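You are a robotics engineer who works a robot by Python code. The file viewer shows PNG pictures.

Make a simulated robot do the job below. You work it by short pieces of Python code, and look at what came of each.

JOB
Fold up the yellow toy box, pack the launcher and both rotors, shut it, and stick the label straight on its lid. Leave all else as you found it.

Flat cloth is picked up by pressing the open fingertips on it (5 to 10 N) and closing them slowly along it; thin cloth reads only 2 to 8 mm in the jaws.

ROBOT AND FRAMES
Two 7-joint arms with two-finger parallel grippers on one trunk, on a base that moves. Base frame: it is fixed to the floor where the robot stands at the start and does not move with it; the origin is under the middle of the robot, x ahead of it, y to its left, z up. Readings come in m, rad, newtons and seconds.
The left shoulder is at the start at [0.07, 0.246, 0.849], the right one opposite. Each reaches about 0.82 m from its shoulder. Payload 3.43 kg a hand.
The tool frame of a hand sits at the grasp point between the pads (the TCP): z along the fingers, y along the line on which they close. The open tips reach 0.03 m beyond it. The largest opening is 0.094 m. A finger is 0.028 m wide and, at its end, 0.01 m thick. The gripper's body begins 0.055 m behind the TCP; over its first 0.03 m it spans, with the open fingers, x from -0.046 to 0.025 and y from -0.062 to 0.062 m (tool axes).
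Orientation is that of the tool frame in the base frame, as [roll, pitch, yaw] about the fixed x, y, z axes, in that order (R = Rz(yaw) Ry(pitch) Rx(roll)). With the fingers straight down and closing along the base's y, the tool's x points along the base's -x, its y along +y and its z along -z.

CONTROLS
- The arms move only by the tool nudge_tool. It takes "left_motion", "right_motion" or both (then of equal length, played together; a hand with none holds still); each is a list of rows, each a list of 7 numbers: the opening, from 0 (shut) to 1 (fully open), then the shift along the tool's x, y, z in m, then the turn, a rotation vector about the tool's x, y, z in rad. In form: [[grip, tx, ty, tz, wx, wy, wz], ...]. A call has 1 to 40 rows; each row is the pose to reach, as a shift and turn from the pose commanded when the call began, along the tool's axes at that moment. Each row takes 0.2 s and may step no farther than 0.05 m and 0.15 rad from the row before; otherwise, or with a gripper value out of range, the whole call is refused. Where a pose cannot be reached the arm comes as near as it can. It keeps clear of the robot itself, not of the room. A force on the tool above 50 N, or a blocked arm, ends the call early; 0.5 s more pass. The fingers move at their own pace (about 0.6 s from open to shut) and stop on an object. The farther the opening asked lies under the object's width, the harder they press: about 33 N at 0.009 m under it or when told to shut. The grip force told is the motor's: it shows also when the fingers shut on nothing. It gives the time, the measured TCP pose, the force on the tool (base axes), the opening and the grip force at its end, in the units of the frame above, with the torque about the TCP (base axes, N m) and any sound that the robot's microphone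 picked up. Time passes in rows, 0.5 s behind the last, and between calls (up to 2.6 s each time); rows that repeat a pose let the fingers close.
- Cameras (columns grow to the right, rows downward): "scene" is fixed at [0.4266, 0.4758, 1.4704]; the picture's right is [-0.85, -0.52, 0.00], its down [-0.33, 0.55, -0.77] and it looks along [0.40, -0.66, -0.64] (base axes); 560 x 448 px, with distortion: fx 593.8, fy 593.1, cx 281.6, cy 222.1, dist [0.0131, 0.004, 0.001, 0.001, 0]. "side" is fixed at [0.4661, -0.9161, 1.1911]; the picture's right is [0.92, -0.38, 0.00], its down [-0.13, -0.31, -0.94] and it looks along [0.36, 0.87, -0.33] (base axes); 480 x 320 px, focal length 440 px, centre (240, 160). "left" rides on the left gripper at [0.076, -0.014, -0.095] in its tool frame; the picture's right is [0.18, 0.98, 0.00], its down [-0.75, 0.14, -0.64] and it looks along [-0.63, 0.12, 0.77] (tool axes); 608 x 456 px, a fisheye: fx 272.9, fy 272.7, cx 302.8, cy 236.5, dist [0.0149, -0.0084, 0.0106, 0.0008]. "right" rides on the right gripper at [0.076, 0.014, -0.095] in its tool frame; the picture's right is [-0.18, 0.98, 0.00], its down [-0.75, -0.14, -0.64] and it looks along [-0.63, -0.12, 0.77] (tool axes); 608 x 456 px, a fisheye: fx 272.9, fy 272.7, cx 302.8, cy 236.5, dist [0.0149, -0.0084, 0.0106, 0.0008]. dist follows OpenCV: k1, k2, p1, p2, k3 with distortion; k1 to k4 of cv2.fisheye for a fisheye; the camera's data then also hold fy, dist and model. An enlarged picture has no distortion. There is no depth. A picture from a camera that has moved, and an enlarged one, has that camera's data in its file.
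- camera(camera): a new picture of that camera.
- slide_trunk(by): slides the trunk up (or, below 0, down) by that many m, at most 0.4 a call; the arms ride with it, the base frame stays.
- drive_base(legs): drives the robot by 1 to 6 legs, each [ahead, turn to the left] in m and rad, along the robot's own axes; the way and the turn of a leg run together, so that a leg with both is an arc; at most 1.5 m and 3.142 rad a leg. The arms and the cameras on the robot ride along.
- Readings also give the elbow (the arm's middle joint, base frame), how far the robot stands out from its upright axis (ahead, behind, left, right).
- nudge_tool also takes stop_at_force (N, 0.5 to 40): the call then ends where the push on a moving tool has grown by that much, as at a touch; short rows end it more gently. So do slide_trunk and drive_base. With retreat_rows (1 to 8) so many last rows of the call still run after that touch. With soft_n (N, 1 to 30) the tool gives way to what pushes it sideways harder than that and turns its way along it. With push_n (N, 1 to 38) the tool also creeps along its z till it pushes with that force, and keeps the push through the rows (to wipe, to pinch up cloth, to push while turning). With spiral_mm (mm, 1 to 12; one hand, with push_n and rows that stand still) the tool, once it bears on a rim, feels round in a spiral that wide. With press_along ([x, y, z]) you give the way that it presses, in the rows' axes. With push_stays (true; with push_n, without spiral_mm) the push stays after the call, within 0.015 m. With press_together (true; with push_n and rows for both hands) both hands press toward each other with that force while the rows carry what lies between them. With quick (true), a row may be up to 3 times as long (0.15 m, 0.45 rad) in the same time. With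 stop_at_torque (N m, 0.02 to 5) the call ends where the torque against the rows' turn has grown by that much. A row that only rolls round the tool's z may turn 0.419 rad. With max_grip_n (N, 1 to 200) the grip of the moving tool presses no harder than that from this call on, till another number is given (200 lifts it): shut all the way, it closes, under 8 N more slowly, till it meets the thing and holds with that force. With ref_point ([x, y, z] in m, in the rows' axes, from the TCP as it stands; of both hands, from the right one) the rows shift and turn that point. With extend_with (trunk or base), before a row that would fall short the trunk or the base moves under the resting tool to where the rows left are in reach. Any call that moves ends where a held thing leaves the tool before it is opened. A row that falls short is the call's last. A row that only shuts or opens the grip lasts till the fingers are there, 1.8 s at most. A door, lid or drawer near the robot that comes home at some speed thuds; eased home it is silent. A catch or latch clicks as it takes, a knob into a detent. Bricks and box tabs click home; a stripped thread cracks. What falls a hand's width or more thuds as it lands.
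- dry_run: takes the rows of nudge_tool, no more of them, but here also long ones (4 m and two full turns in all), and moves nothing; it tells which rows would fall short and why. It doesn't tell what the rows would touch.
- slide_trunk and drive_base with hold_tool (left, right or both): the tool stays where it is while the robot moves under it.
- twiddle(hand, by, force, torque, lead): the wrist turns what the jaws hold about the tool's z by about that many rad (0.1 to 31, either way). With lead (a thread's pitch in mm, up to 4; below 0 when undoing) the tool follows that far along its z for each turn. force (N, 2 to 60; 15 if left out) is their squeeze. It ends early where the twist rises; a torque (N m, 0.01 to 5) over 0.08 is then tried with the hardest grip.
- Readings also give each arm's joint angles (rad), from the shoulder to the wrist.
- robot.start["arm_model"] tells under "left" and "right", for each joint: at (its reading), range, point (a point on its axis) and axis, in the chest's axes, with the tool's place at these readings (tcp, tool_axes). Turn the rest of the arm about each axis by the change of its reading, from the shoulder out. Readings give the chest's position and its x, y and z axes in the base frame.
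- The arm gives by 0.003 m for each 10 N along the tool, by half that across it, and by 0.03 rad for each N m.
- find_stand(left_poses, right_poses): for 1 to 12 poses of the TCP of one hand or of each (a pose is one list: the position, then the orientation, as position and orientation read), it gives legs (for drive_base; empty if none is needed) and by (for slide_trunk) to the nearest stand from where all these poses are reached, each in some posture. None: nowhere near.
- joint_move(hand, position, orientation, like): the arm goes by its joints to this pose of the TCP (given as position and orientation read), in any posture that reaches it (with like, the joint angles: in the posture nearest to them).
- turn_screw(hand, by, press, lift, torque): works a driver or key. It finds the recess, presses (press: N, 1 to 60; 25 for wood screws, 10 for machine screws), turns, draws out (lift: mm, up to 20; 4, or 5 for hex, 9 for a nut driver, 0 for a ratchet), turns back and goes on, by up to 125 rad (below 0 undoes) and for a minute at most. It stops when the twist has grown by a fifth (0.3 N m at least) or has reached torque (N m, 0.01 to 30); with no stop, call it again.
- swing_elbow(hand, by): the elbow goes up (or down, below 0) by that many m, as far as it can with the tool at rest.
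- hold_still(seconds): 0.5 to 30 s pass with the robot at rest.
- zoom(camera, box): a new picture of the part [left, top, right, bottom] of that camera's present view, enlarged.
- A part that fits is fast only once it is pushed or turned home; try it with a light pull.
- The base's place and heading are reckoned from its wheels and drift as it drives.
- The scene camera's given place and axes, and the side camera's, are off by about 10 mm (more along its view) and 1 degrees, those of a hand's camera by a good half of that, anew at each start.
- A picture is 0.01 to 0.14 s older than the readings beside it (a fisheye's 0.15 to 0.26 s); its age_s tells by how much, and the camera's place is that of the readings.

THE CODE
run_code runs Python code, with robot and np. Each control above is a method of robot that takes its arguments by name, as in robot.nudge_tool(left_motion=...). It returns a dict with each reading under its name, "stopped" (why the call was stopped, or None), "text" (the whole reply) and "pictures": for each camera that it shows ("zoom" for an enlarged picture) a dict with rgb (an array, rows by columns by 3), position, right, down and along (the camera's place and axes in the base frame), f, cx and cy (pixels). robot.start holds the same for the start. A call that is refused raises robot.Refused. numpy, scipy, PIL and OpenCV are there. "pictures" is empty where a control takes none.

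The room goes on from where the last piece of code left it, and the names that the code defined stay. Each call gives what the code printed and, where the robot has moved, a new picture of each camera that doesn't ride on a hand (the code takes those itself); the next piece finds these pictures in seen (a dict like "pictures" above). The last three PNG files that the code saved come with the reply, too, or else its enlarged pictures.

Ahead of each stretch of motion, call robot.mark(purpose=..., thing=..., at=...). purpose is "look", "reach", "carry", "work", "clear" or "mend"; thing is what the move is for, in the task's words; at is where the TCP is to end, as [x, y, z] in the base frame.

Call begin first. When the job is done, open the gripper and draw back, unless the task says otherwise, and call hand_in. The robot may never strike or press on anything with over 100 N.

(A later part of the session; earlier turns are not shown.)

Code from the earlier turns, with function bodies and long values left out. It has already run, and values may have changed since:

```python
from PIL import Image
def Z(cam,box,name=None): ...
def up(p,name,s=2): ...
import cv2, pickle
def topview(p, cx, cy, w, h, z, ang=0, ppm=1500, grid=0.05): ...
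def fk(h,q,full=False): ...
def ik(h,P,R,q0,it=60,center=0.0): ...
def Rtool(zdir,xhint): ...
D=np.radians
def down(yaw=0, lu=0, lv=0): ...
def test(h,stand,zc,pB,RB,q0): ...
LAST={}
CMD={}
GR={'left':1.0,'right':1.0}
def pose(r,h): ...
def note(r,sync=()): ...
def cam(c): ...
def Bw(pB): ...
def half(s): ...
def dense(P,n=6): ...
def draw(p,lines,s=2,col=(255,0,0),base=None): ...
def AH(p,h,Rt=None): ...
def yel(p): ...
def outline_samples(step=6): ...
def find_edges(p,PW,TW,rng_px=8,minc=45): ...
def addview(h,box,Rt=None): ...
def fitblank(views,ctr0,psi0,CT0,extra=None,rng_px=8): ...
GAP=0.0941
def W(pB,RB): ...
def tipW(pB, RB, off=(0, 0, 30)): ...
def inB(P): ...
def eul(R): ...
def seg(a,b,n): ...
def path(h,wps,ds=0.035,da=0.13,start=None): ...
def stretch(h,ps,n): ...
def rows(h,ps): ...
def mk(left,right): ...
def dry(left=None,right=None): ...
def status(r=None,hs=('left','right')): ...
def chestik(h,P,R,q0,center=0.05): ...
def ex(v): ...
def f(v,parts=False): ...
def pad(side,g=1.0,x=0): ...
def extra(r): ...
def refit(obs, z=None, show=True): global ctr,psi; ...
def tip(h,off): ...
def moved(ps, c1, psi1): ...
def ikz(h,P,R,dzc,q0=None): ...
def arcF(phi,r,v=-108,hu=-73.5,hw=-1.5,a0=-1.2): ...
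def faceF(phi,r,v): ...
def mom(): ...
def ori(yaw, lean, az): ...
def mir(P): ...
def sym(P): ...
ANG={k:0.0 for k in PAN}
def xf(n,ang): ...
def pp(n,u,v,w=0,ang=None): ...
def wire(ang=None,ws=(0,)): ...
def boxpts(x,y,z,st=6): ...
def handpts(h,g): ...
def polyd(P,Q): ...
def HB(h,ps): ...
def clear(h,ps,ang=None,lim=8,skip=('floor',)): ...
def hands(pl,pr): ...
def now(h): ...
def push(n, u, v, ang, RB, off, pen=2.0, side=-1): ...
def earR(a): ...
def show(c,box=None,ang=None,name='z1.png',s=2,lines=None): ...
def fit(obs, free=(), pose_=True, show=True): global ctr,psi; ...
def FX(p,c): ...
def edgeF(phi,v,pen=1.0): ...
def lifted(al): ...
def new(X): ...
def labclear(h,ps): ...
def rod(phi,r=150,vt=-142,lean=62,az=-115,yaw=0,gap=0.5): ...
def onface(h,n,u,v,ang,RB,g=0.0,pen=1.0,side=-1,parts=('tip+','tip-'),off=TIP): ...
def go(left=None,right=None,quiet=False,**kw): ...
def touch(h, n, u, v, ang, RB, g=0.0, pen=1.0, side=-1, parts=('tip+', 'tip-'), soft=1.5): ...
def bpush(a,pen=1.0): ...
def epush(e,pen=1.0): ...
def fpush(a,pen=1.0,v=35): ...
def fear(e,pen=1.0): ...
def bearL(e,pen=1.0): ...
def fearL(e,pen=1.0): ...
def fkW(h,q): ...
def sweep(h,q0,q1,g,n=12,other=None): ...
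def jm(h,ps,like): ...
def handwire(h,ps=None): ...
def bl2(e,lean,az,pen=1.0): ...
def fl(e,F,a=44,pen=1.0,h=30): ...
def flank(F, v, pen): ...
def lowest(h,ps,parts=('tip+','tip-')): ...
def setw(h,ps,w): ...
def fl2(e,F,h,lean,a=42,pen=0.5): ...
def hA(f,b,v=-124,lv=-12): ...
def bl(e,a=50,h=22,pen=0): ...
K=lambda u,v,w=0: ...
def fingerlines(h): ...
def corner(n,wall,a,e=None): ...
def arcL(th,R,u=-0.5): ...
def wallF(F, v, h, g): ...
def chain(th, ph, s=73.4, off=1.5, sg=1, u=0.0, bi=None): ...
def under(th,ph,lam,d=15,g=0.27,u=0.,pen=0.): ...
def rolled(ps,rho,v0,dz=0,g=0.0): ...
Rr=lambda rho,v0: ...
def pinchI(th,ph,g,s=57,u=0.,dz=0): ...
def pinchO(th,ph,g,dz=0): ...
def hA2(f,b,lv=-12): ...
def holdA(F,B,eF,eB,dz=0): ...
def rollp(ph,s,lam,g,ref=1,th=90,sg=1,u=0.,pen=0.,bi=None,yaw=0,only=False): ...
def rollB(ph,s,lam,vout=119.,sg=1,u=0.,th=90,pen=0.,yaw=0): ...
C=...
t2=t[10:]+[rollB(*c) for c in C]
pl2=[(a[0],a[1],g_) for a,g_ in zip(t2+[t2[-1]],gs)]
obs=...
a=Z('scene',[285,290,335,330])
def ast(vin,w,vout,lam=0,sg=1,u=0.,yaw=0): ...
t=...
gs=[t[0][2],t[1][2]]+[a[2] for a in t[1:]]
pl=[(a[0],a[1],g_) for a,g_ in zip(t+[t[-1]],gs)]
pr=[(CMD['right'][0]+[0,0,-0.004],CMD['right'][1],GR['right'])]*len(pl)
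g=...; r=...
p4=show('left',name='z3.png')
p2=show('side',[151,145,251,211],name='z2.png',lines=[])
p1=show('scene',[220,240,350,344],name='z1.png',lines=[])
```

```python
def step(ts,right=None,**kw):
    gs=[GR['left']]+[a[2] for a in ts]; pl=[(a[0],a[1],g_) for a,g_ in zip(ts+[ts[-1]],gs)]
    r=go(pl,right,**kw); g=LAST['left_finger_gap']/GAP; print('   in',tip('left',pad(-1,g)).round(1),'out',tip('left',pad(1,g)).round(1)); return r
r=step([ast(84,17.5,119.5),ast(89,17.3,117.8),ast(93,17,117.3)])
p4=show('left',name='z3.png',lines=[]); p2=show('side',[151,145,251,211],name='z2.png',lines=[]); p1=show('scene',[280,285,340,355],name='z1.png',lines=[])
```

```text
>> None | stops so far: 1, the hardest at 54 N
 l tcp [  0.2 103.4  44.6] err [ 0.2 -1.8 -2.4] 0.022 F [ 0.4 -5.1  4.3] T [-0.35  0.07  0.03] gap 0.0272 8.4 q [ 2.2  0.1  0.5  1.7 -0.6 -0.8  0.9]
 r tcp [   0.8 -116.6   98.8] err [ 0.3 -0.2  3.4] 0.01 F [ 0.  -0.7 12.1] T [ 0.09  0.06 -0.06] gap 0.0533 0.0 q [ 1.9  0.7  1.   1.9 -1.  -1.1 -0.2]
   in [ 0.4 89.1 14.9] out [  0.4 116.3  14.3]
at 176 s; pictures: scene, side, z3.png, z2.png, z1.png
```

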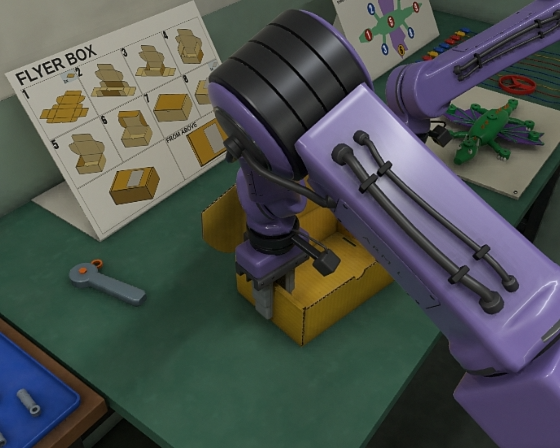

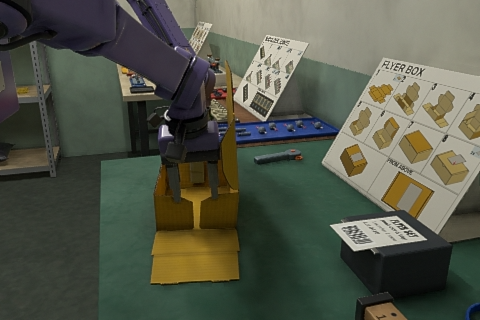

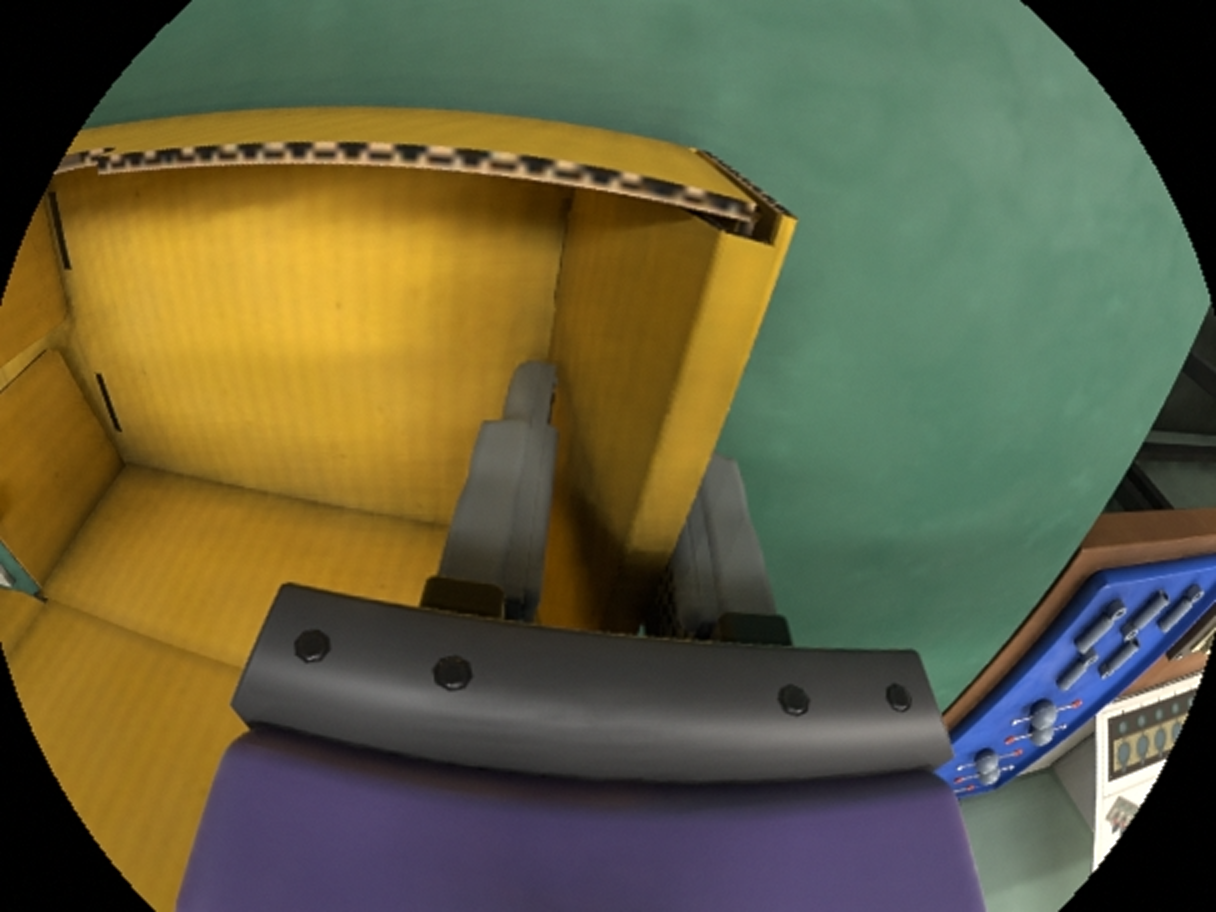

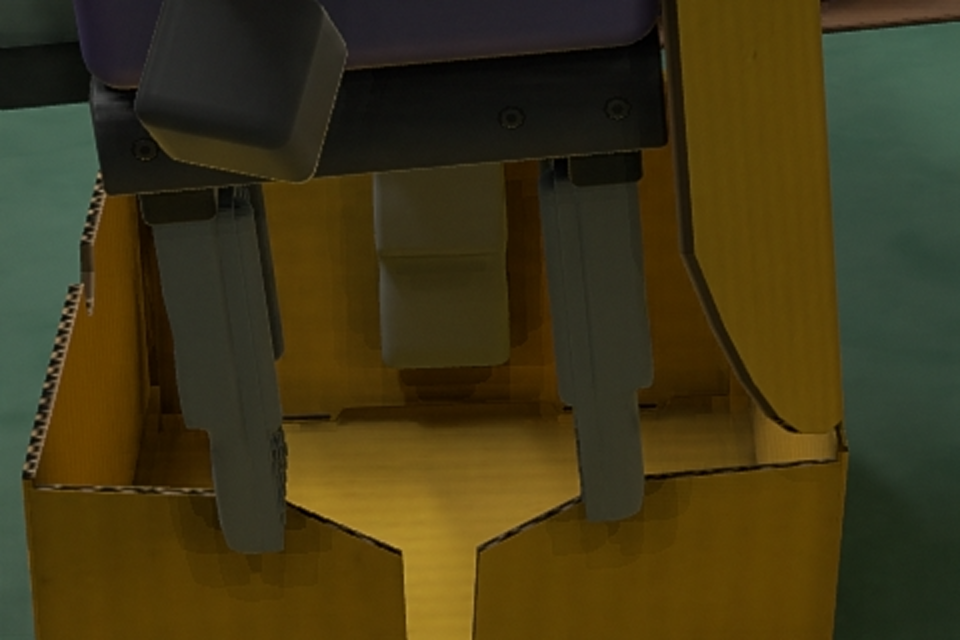

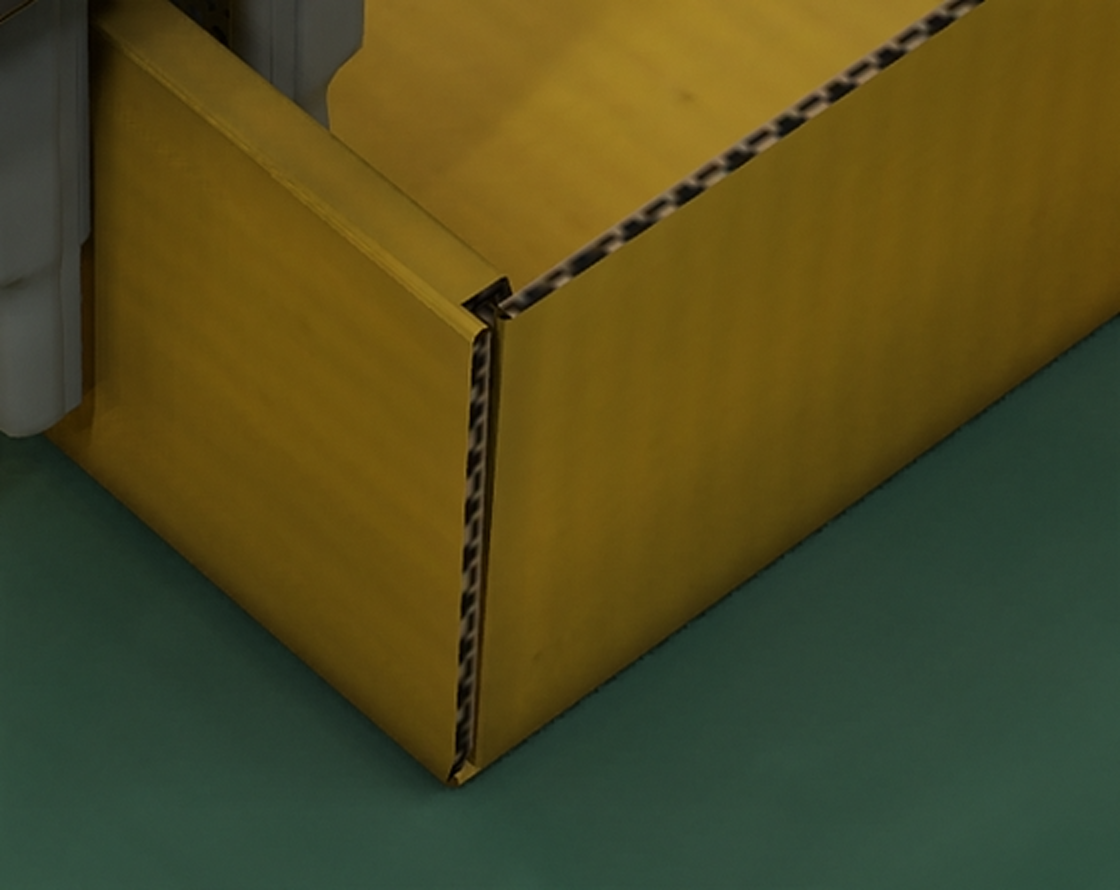

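```python
r=step([ast(97,18.5,116.5,1),ast(101,19,115.5,2),ast(104,19,114.3,2),ast(106,18.5,113,1)])
print(r['text'][-600:])
p4=show('left',name='z3.png',lines=[]); p2=show('side',[151,145,251,211],name='z2.png',lines=[]); p1=show('scene',[280,285,340,355],name='z1.png',lines=[])
```

```text
>> None | stops so far: 1, the hardest at 54 N
 l tcp [ -0.1 109.4  47.3] err [-0.1 -0.7 -1.1] 0.02 F [-1.3 -2.7  3.9] T [-0.35  0.01  0.  ] gap 0.0156 32.9 q [ 2.2  0.2  0.5  1.7 -0.6 -0.8  0.9]
 r tcp [   0.4 -115.2   99.3] err [-0.2  1.2  3.9] 0.01 F [ 0.9  0.5 12.2] T [0.03 0.01 0.01] gap 0.0537 0.1 q [ 1.9  0.7  1.   1.9 -1.  -1.1 -0.2]
   in [ -0.  100.5  17.6] out [ -0.1 116.1  17. ]
867]
right_wrist_force: [1.0, 0.2, 12.2]
right_ft_torque: [0.03, 0.0, 0.01]
right_finger_gap: 0.0537
right_grasp_force: 0.1
right_joint angles: [1.946, 0.656, 0.977, 1.883, -1.044, -1.084, -0.155]
right_elbow: [0.4108, -0.4949, 1.2177]
left joints allow a turn about the tool's z of: [4.363, -2.793]
trunk travel left (down, up): [-0.723, 0.117]
robot x, y, heading: [0.2179, -0.0294, -0.254]
stands out: [0.554, 0.272, 0.352, 0.48]
chest position: [0.2185, -0.0288, 1.1428]
chest axes: [[0.968, -0.2508, 0.0016], [0.2508, 0.9681, 0.0003], [-0.0016, 0.0001, 1.0]]
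stops so far: 1, the hardest at 54 N
at 178 s; pictures: scene, side, z3.png, z2.png, z1.png
```

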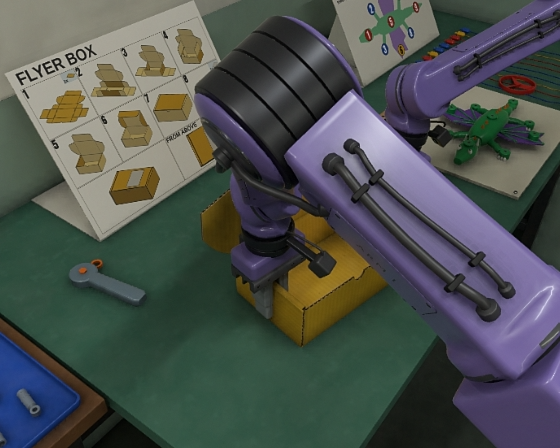

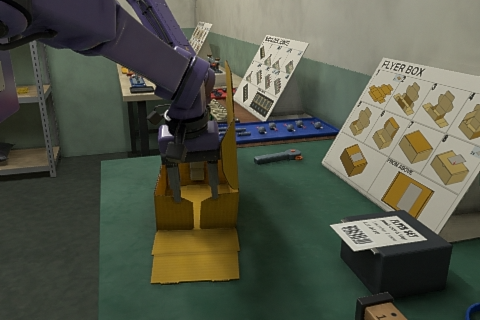

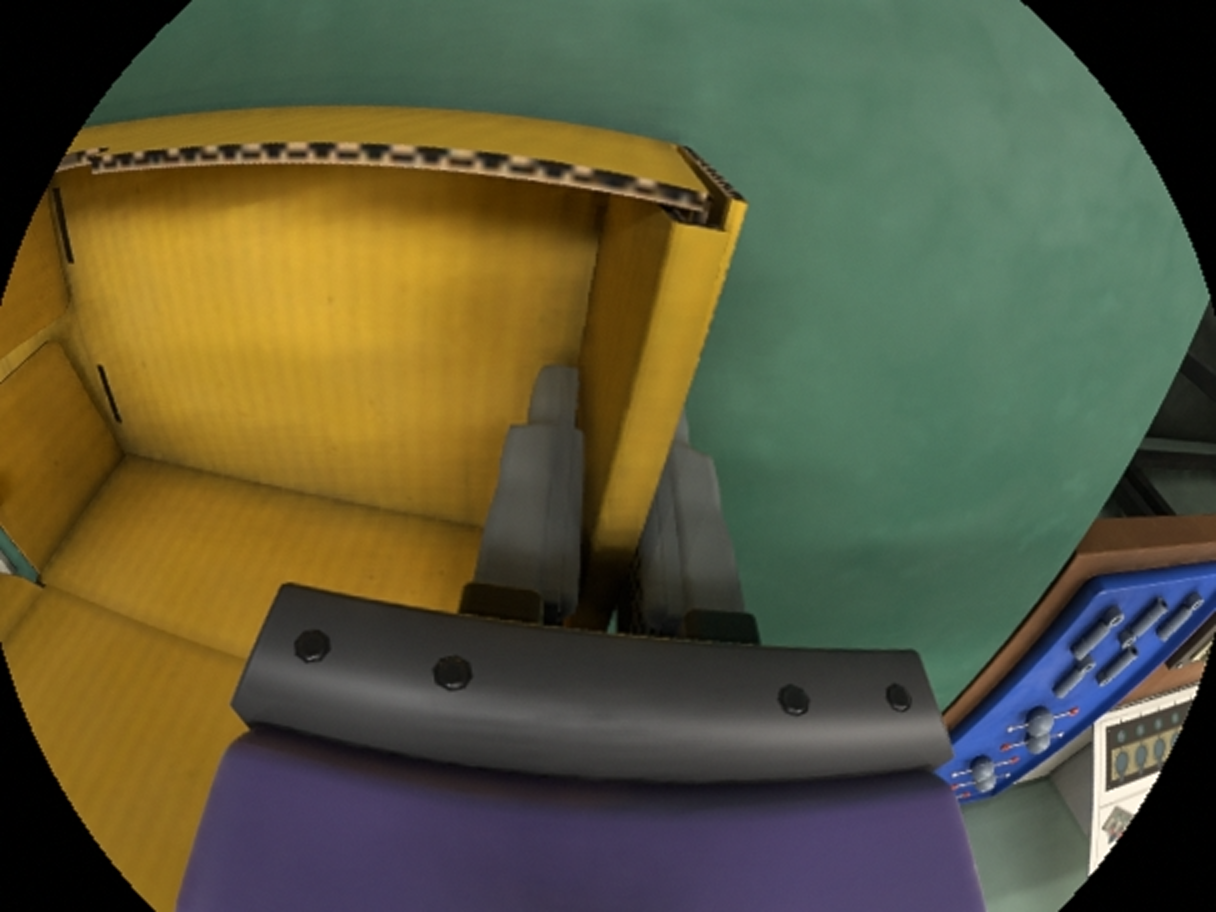

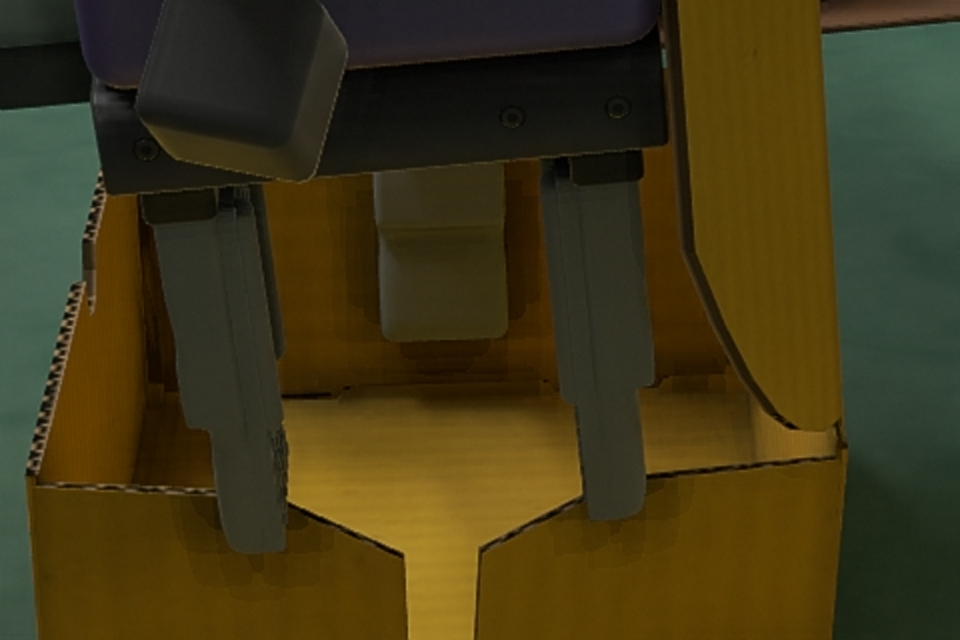

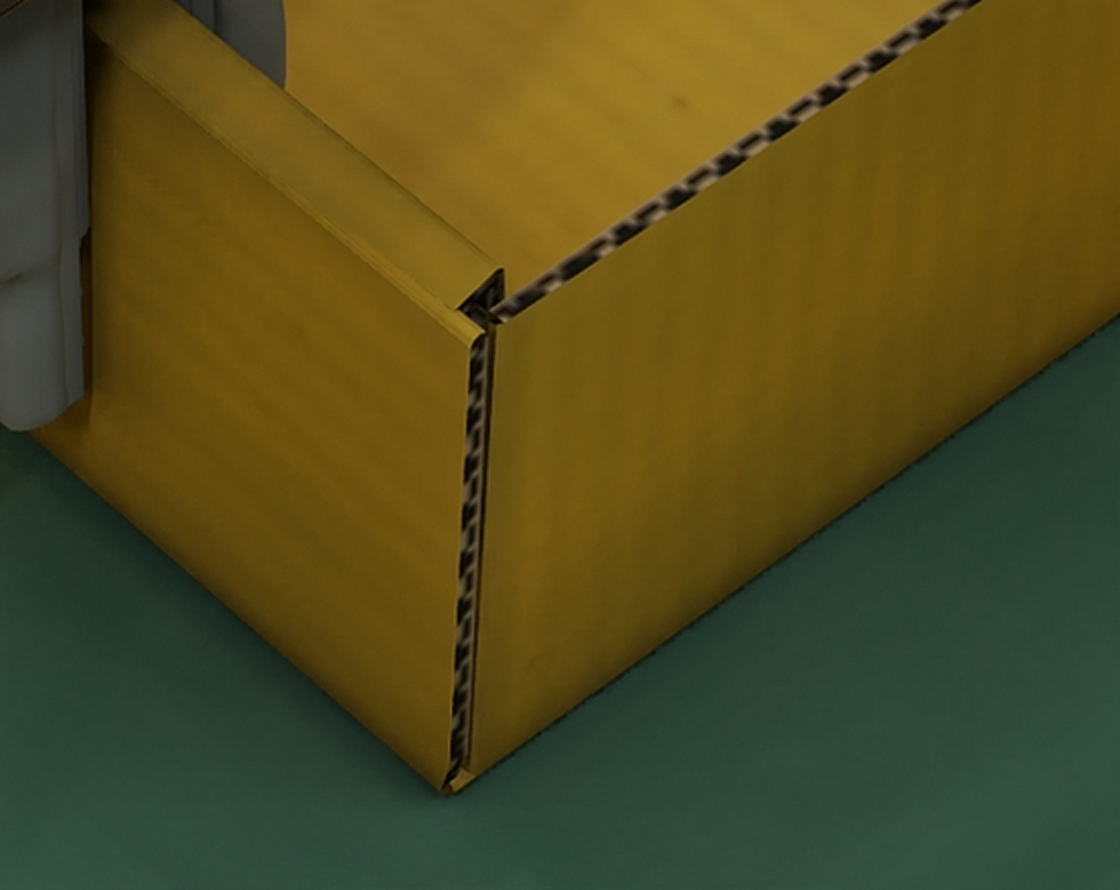

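```python
def enh(p,name,s=2,gam=0.6):
    im=cv2.resize(p['rgb'],None,fx=s,fy=s,interpolation=cv2.INTER_CUBIC).astype(float)/255; im=np.clip(im/np.percentile(im,99.5),0,1)**gam; Image.fromarray((im*255).astype(np.uint8)).save(name)
a=Z('side',[176,176,226,200]); enh(a,'z1.png')
b=Z('left',[260,75,380,195]); enh(b,'z2.png')
c=Z('right',[265,265,405,335]); enh(c,'z3.png')
```

```text
at 178 s; pictures: z1.png, z2.png, z3.png
```

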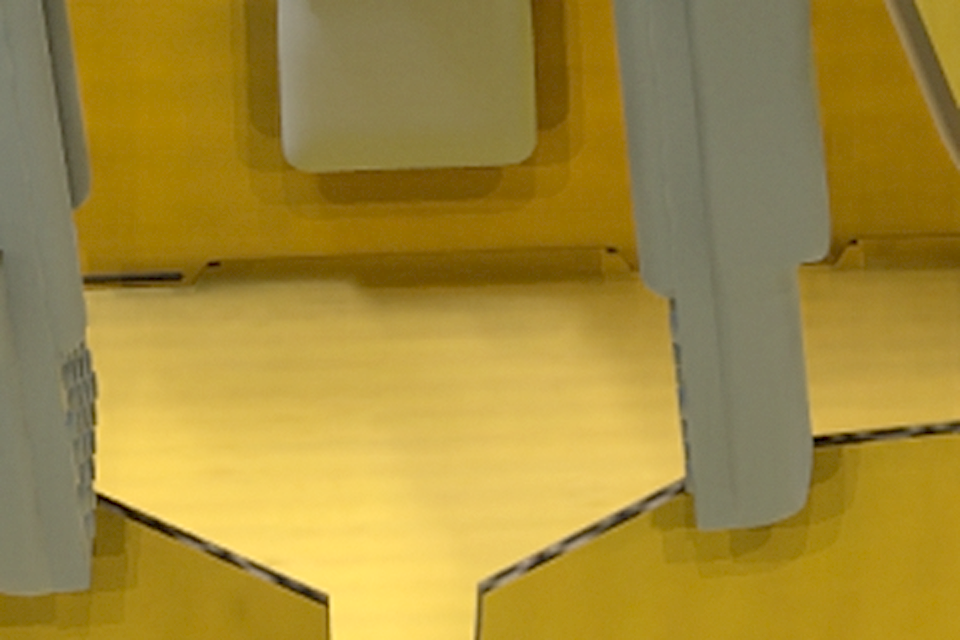

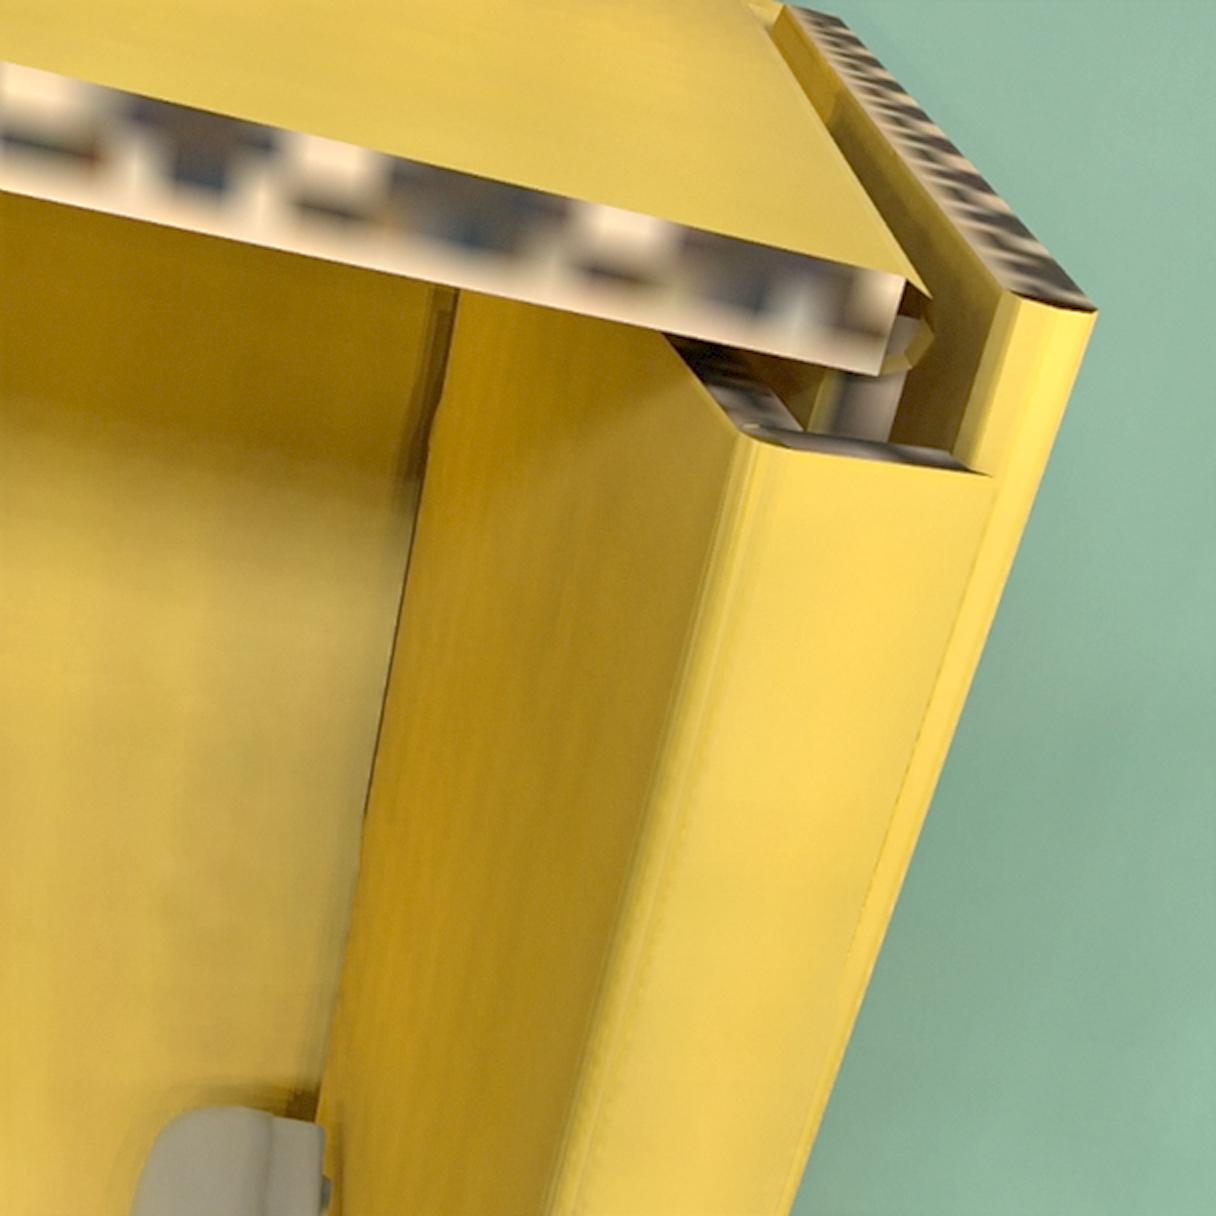

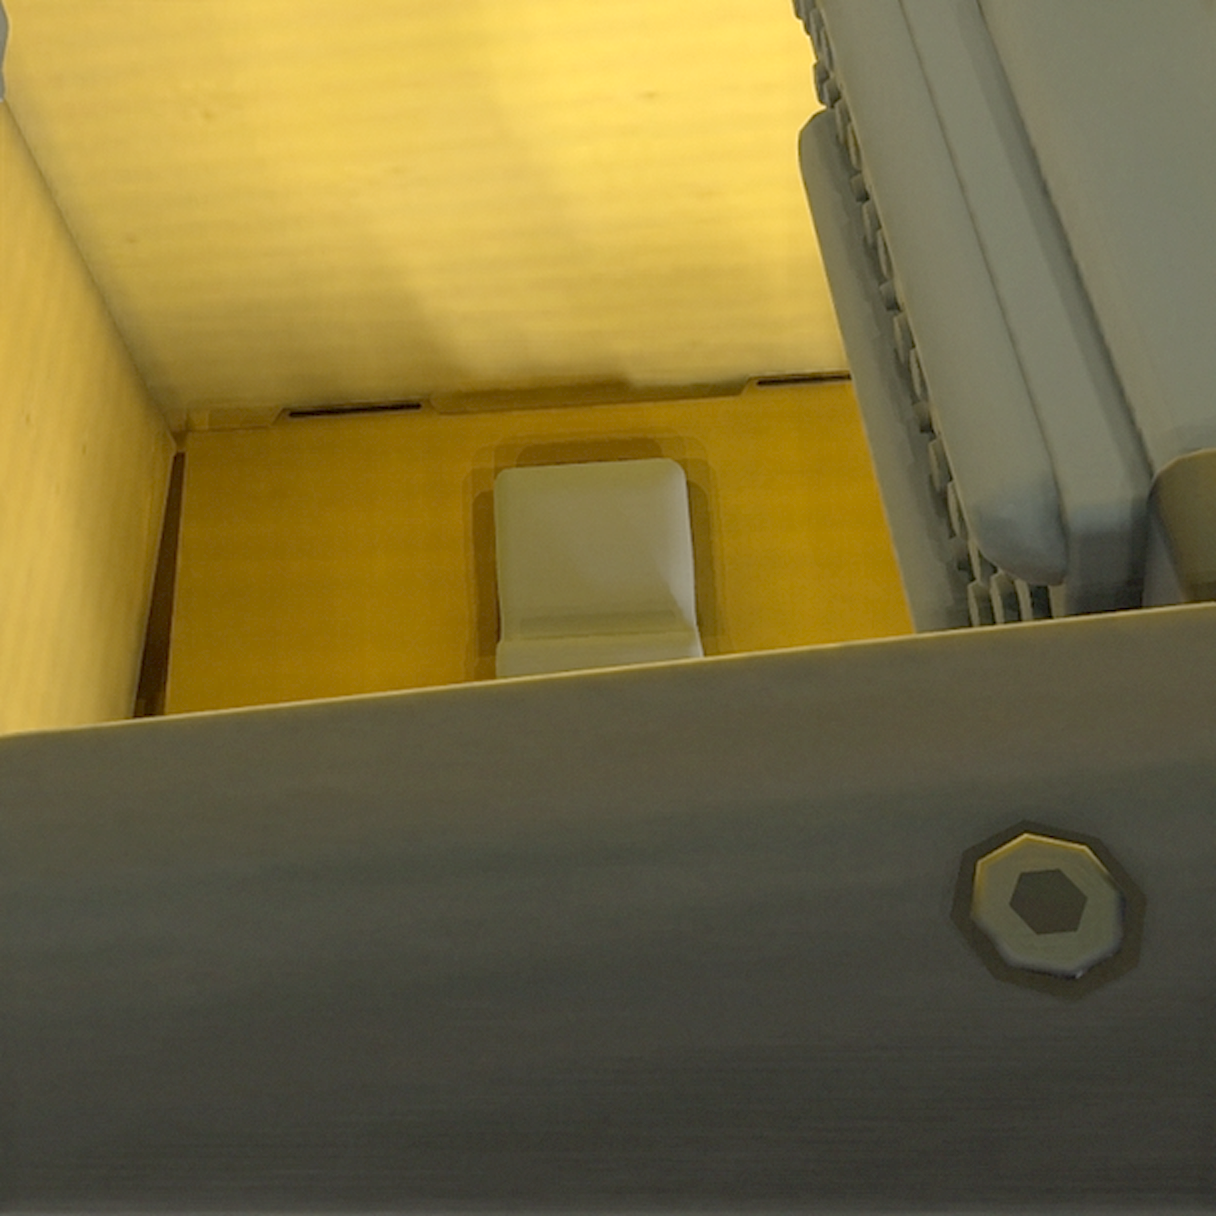

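```python
def clamp(lam,gap,wtip,cmd,vtop=117.2,sg=1,u=0.,yaw=0):
    RB=down(yaw,0,sg*lam); ys=sg*(1 if abs(yaw)<90 else -1)
    return (*tipW((u,sg*vtop,wtip+57),RB,(0,ys*gap/2,-27)),cmd/GAP/1000)
print(tip('left',(0,7.8,-27)))
pl=[clamp(0,15.8,18.5,13.5,117.8),clamp(-2,16.5,18.5,13.5,117.6),clamp(-4,17.8,18.5,13.5,117.3),clamp(-6,19,18.5,13.5,117.0),clamp(-7.5,19.6,18,13.5,116.6),clamp(-7.5,19.6,18,13.5,116.6)]
r=go(pl); g=LAST['left_finger_gap']/GAP; print('   in',tip('left',pad(-1,g)).round(1),'out',tip('left',pad(1,g)).round(1))
a=Z('side',[176,176,226,200]); enh(a,'z1.png')
b=Z('left',[260,75,380,195]); enh(b,'z2.png',1)
c=Z('right',[265,265,405,335]); enh(c,'z3.png')
```

```text
[ -0.2438 118.1553  73.9964]
 >> None | stops so far: 1, the hardest at 54 N
 l tcp [  1.6 111.1  46.4] err [ 1.6  0.7 -0.6] 0.025 F [-1.9  1.8  5.2] T [-0.57  0.08  0.  ] gap 0.0163 10.3 q [ 2.2  0.1  0.4  1.7 -0.6 -0.9  1. ]
 r tcp [   0.3 -115.    99.3] err [-0.2  1.4  3.9] 0.01 F [ 0.8 -1.3 11.5] T [ 0.08 -0.06 -0.07] gap 0.0537 0.0 q [ 1.9  0.7  1.   1.9 -1.  -1.1 -0.2]
   in [  1.8 106.2  15.7] out [  1.7 122.4  17.4]
at 180 s; pictures: scene, side, z1.png, z2.png, z3.png
```

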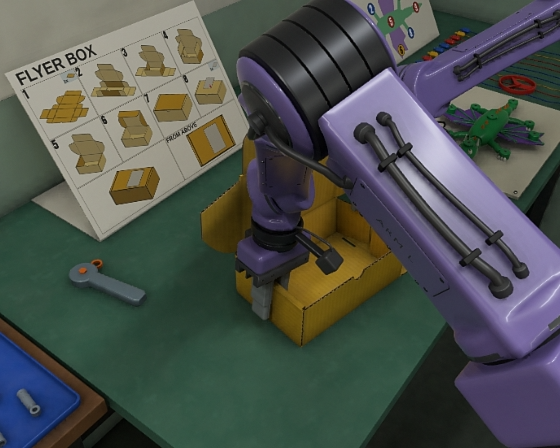

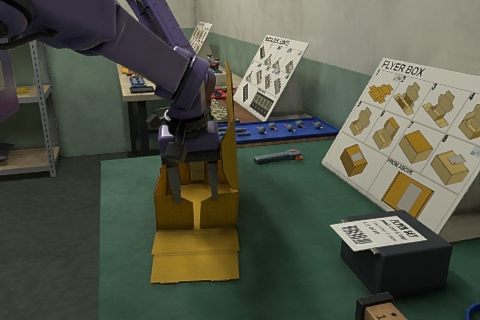

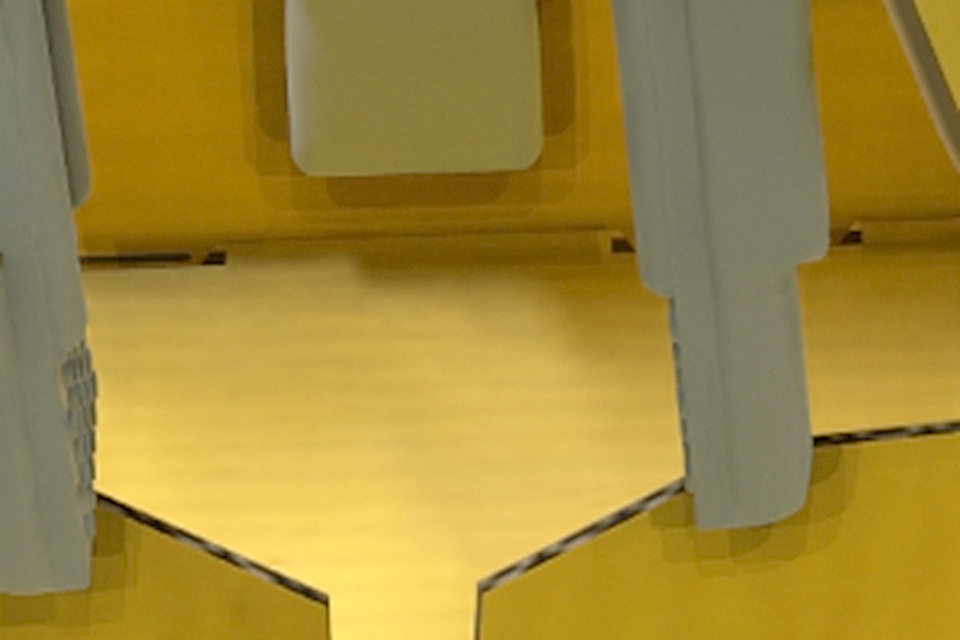

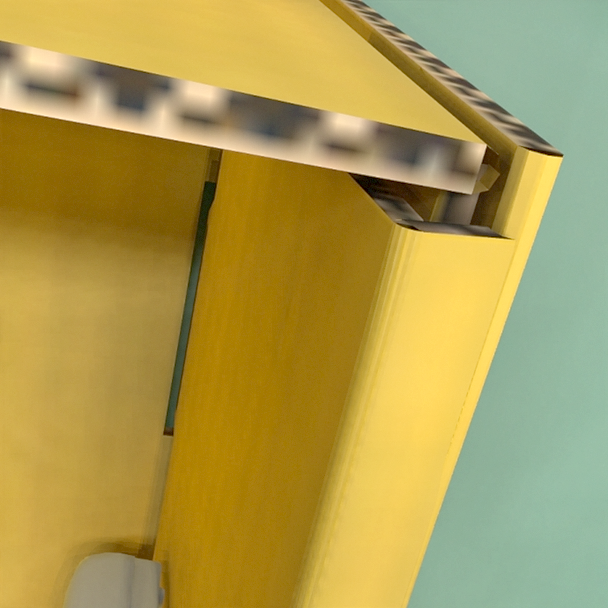

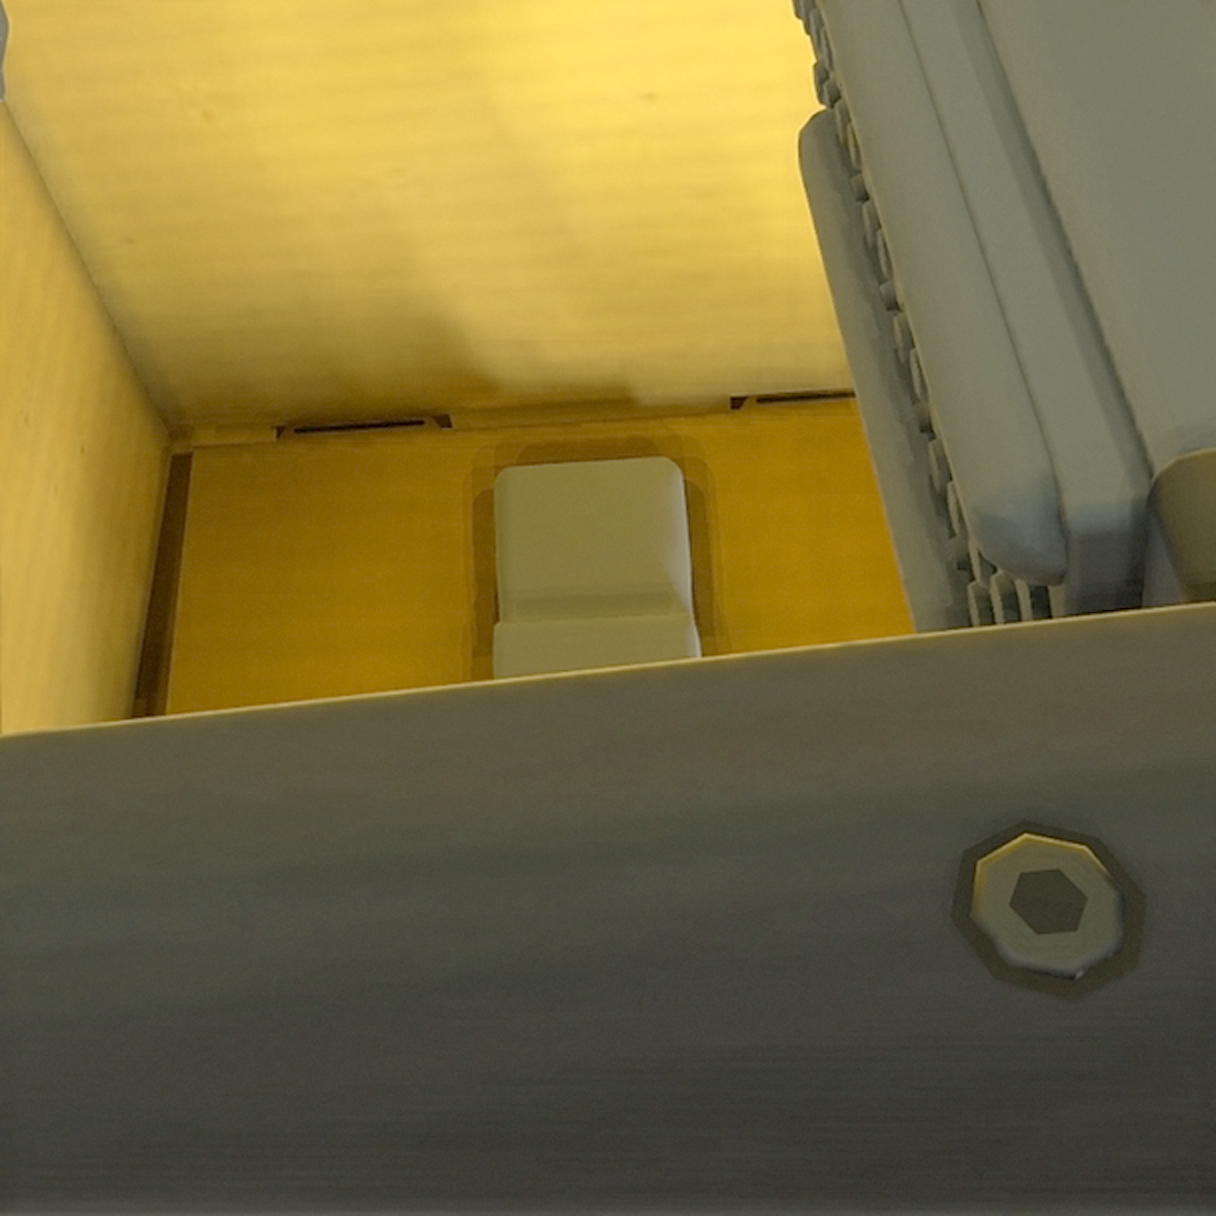

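```python
pl=[clamp(-7.5,17.5,w_,10.4,116.8) for w_ in(17,14.5,12,10,8,6.5,6.5)]
robot.mark(purpose='work',thing='yellow toy box: press the left tabs into their slots',at=pl[-1][0].tolist())
r=go(pl); g=LAST['left_finger_gap']/GAP; print('   in',tip('left',pad(-1,g)).round(1),'out',tip('left',pad(1,g)).round(1))
print([l for l in r['text'].split('\n') if 'sound' in l.lower() or 'click' in l.lower() or 'heard' in l.lower()], [k for k in r if k not in LAST])
a=Z('side',[176,176,226,200]); enh(a,'z1.png')
b=Z('left',[260,75,380,195]); enh(b,'z2.png',1)
c=Z('right',[265,265,405,335]); enh(c,'z3.png')
```

```text
>> None | heard: click, click | stops so far: 1, the hardest at 54 N
 l tcp [ -0.1 111.   40.3] err [-0.1 -0.7  4.7] 0.041 F [-1.1  2.9 21. ] T [-0.95 -0.   -0.02] gap 0.0166 18.4 q [ 2.2  0.1  0.4  1.7 -0.6 -0.8  1. ]
 r tcp [   0.1 -115.    99.4] err [-0.4  1.3  4. ] 0.012 F [ 4.2 -0.8 11.5] T [ 0.04 -0.07 -0.04] gap 0.0534 0.1 q [ 1.9  0.7  1.   1.9 -1.  -1.1 -0.2]
   in [  0.3 105.4   9.7] out [  0.2 122.   11.2]
['heard: click, click'] ['text', 'pictures']
at 182 s; pictures: scene, side, z1.png, z2.png, z3.png
```

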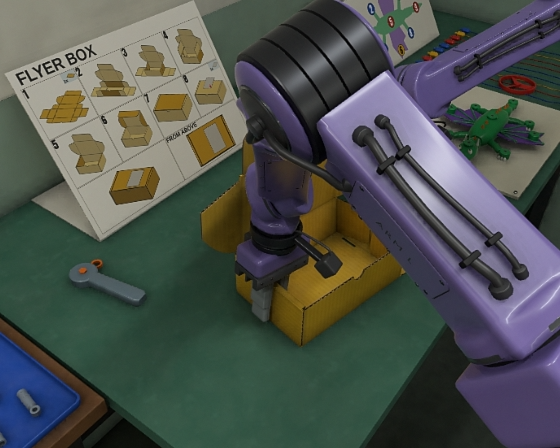

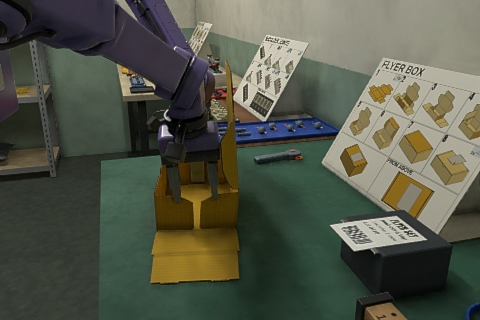

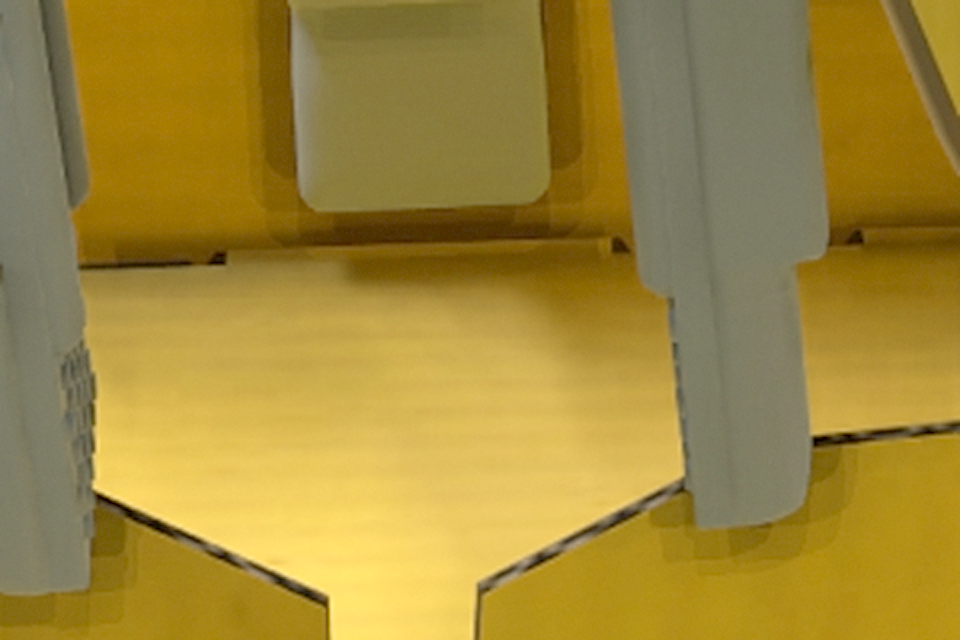

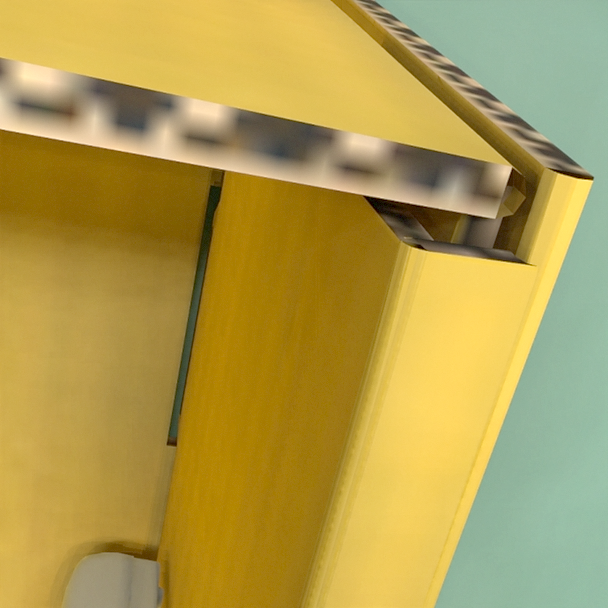

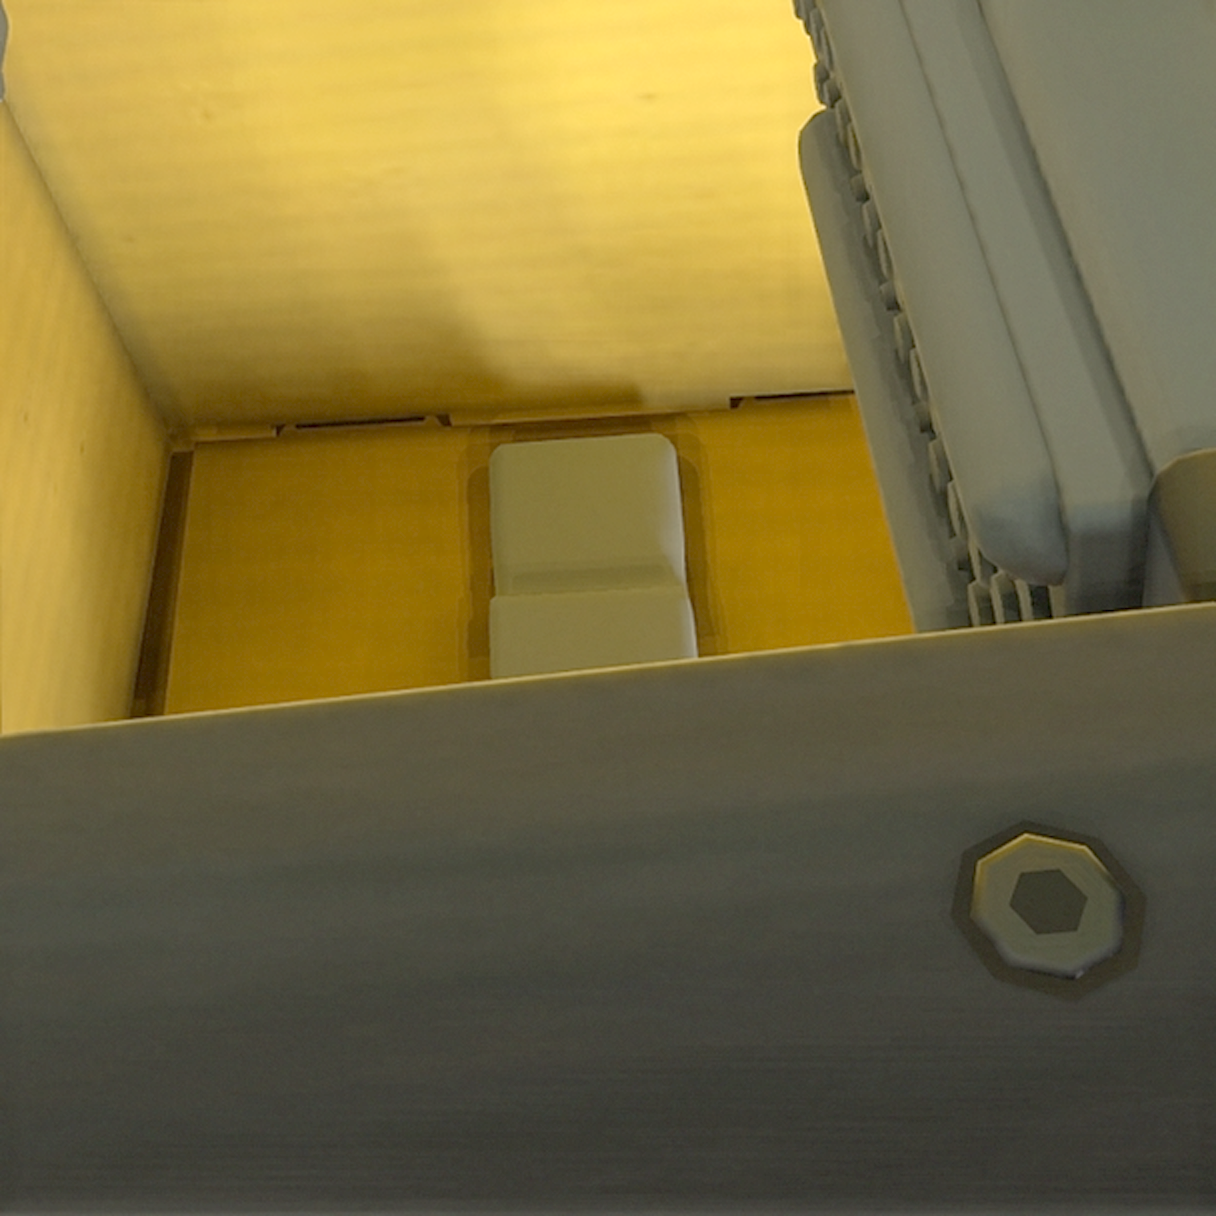

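```python
ANG.update(oL=90,bL=88,iL=92,F=89,B=89,eFR=72,eBR=72)
print(tip('left',(0,8.3,-27)),tip('right',(0,0,30)))
g=0.33
def Rr_(lam,yaw=0): return down(yaw,0,-lam)
PR=lambda g:pad(-1,g)   # outer finger of the right hand at yaw 0
wr=[(*tipW((-1,-114,80),down(90,0,-12)),0.57),(*tipW((-12,-140,90),down(80,0,-16)),0.5),(*tipW((-14,-205,80),down(45,0,-26)),0.4),(*tipW((-4,-272,45),down(12,0,-38),PR(g)),g),(*tipW((0,-287,19),Rr_(44),PR(g)),g,0.016),(*tipW((0,-285,10),Rr_(45),PR(g)),g,0.005)]
pr=path('right',wr,ds=0.03,da=0.14)
L0=clamp(0,16.6,10.5,7,117.0)
pl=[clamp(-5,16.6,9,10.4,116.9),clamp(-2.5,16.6,10,10.4,117.0),L0]+[L0]*(len(pr)-8)+[rolled(L0,-a,115,0,L0[2]) for a in(1,2,3,3.8,4.1)]
for b in pr: print(inB(b[0]).round(0),clear('right',b,lim=8),labclear('right',b),ikz('right',b[0],b[1],0)[0][3:])
dry(pl,pr)
print(Bw((0,-385,0)),Bw((0,-465,0)))
```

```text
[ -0.4623 116.7492  67.944 ] [   1.9781 -108.546    70.1685]
[  -1. -120.  109.] {'fin-:wR': 7.5, 'body:wR': 0.0} 196.0 [ 1.84 -0.93 -1.17 -0.18]
[  -7. -134.  114.] {'body:wR': 0.0} 195.0 [ 1.89 -0.92 -1.15 -0.14]
[ -12. -148.  119.] {'body:wR': 0.0} 197.0 [ 1.94 -0.92 -1.14 -0.09]
[ -12. -162.  116.] {} 194.0 [ 1.94 -0.9  -1.12 -0.04]
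[ -13. -176.  114.] {} 190.0 [ 1.95 -0.88 -1.11  0.02]
[ -13. -190.  112.] {} 183.0 [ 1.96 -0.87 -1.09  0.07]
[ -14. -204.  109.] {} 180.0 [ 1.96 -0.85 -1.08  0.12]
[ -14. -218.  107.] {} 181.0 [ 1.97 -0.84 -1.06  0.18]
[ -13. -230.  101.] {} 181.0 [ 1.94 -0.79 -1.06  0.2 ]
[ -11. -242.   95.] {} 182.0 [ 1.92 -0.73 -1.05  0.22]
[ -10. -254.   90.] {} 185.0 [ 1.89 -0.68 -1.05  0.24]
[  -9. -266.   84.] {} 186.0 [ 1.86 -0.63 -1.04  0.26]
[  -7. -279.   78.] {} 186.0 [ 1.83 -0.57 -1.03  0.28]
[  -5. -285.   69.] {} 182.0 [ 1.79 -0.51 -1.03  0.27]
[  -2. -291.   60.] {} 179.0 [ 1.75 -0.44 -1.03  0.25]
[  -0. -297.   51.] {} 178.0 [ 1.71 -0.37 -1.03  0.23]
[   0. -296.   47.] {} 177.0 [ 1.7  -0.35 -1.02  0.21]
[   0. -295.   42.] {'tip-:table': 5.9} 176.0 [ 1.69 -0.34 -1.01  0.19]
DRY 18 every row is in reach
[ 0.5768 -0.5027  0.8028] [ 0.552  -0.5788  0.8028]
at 182 s; pictures: scene, side
```

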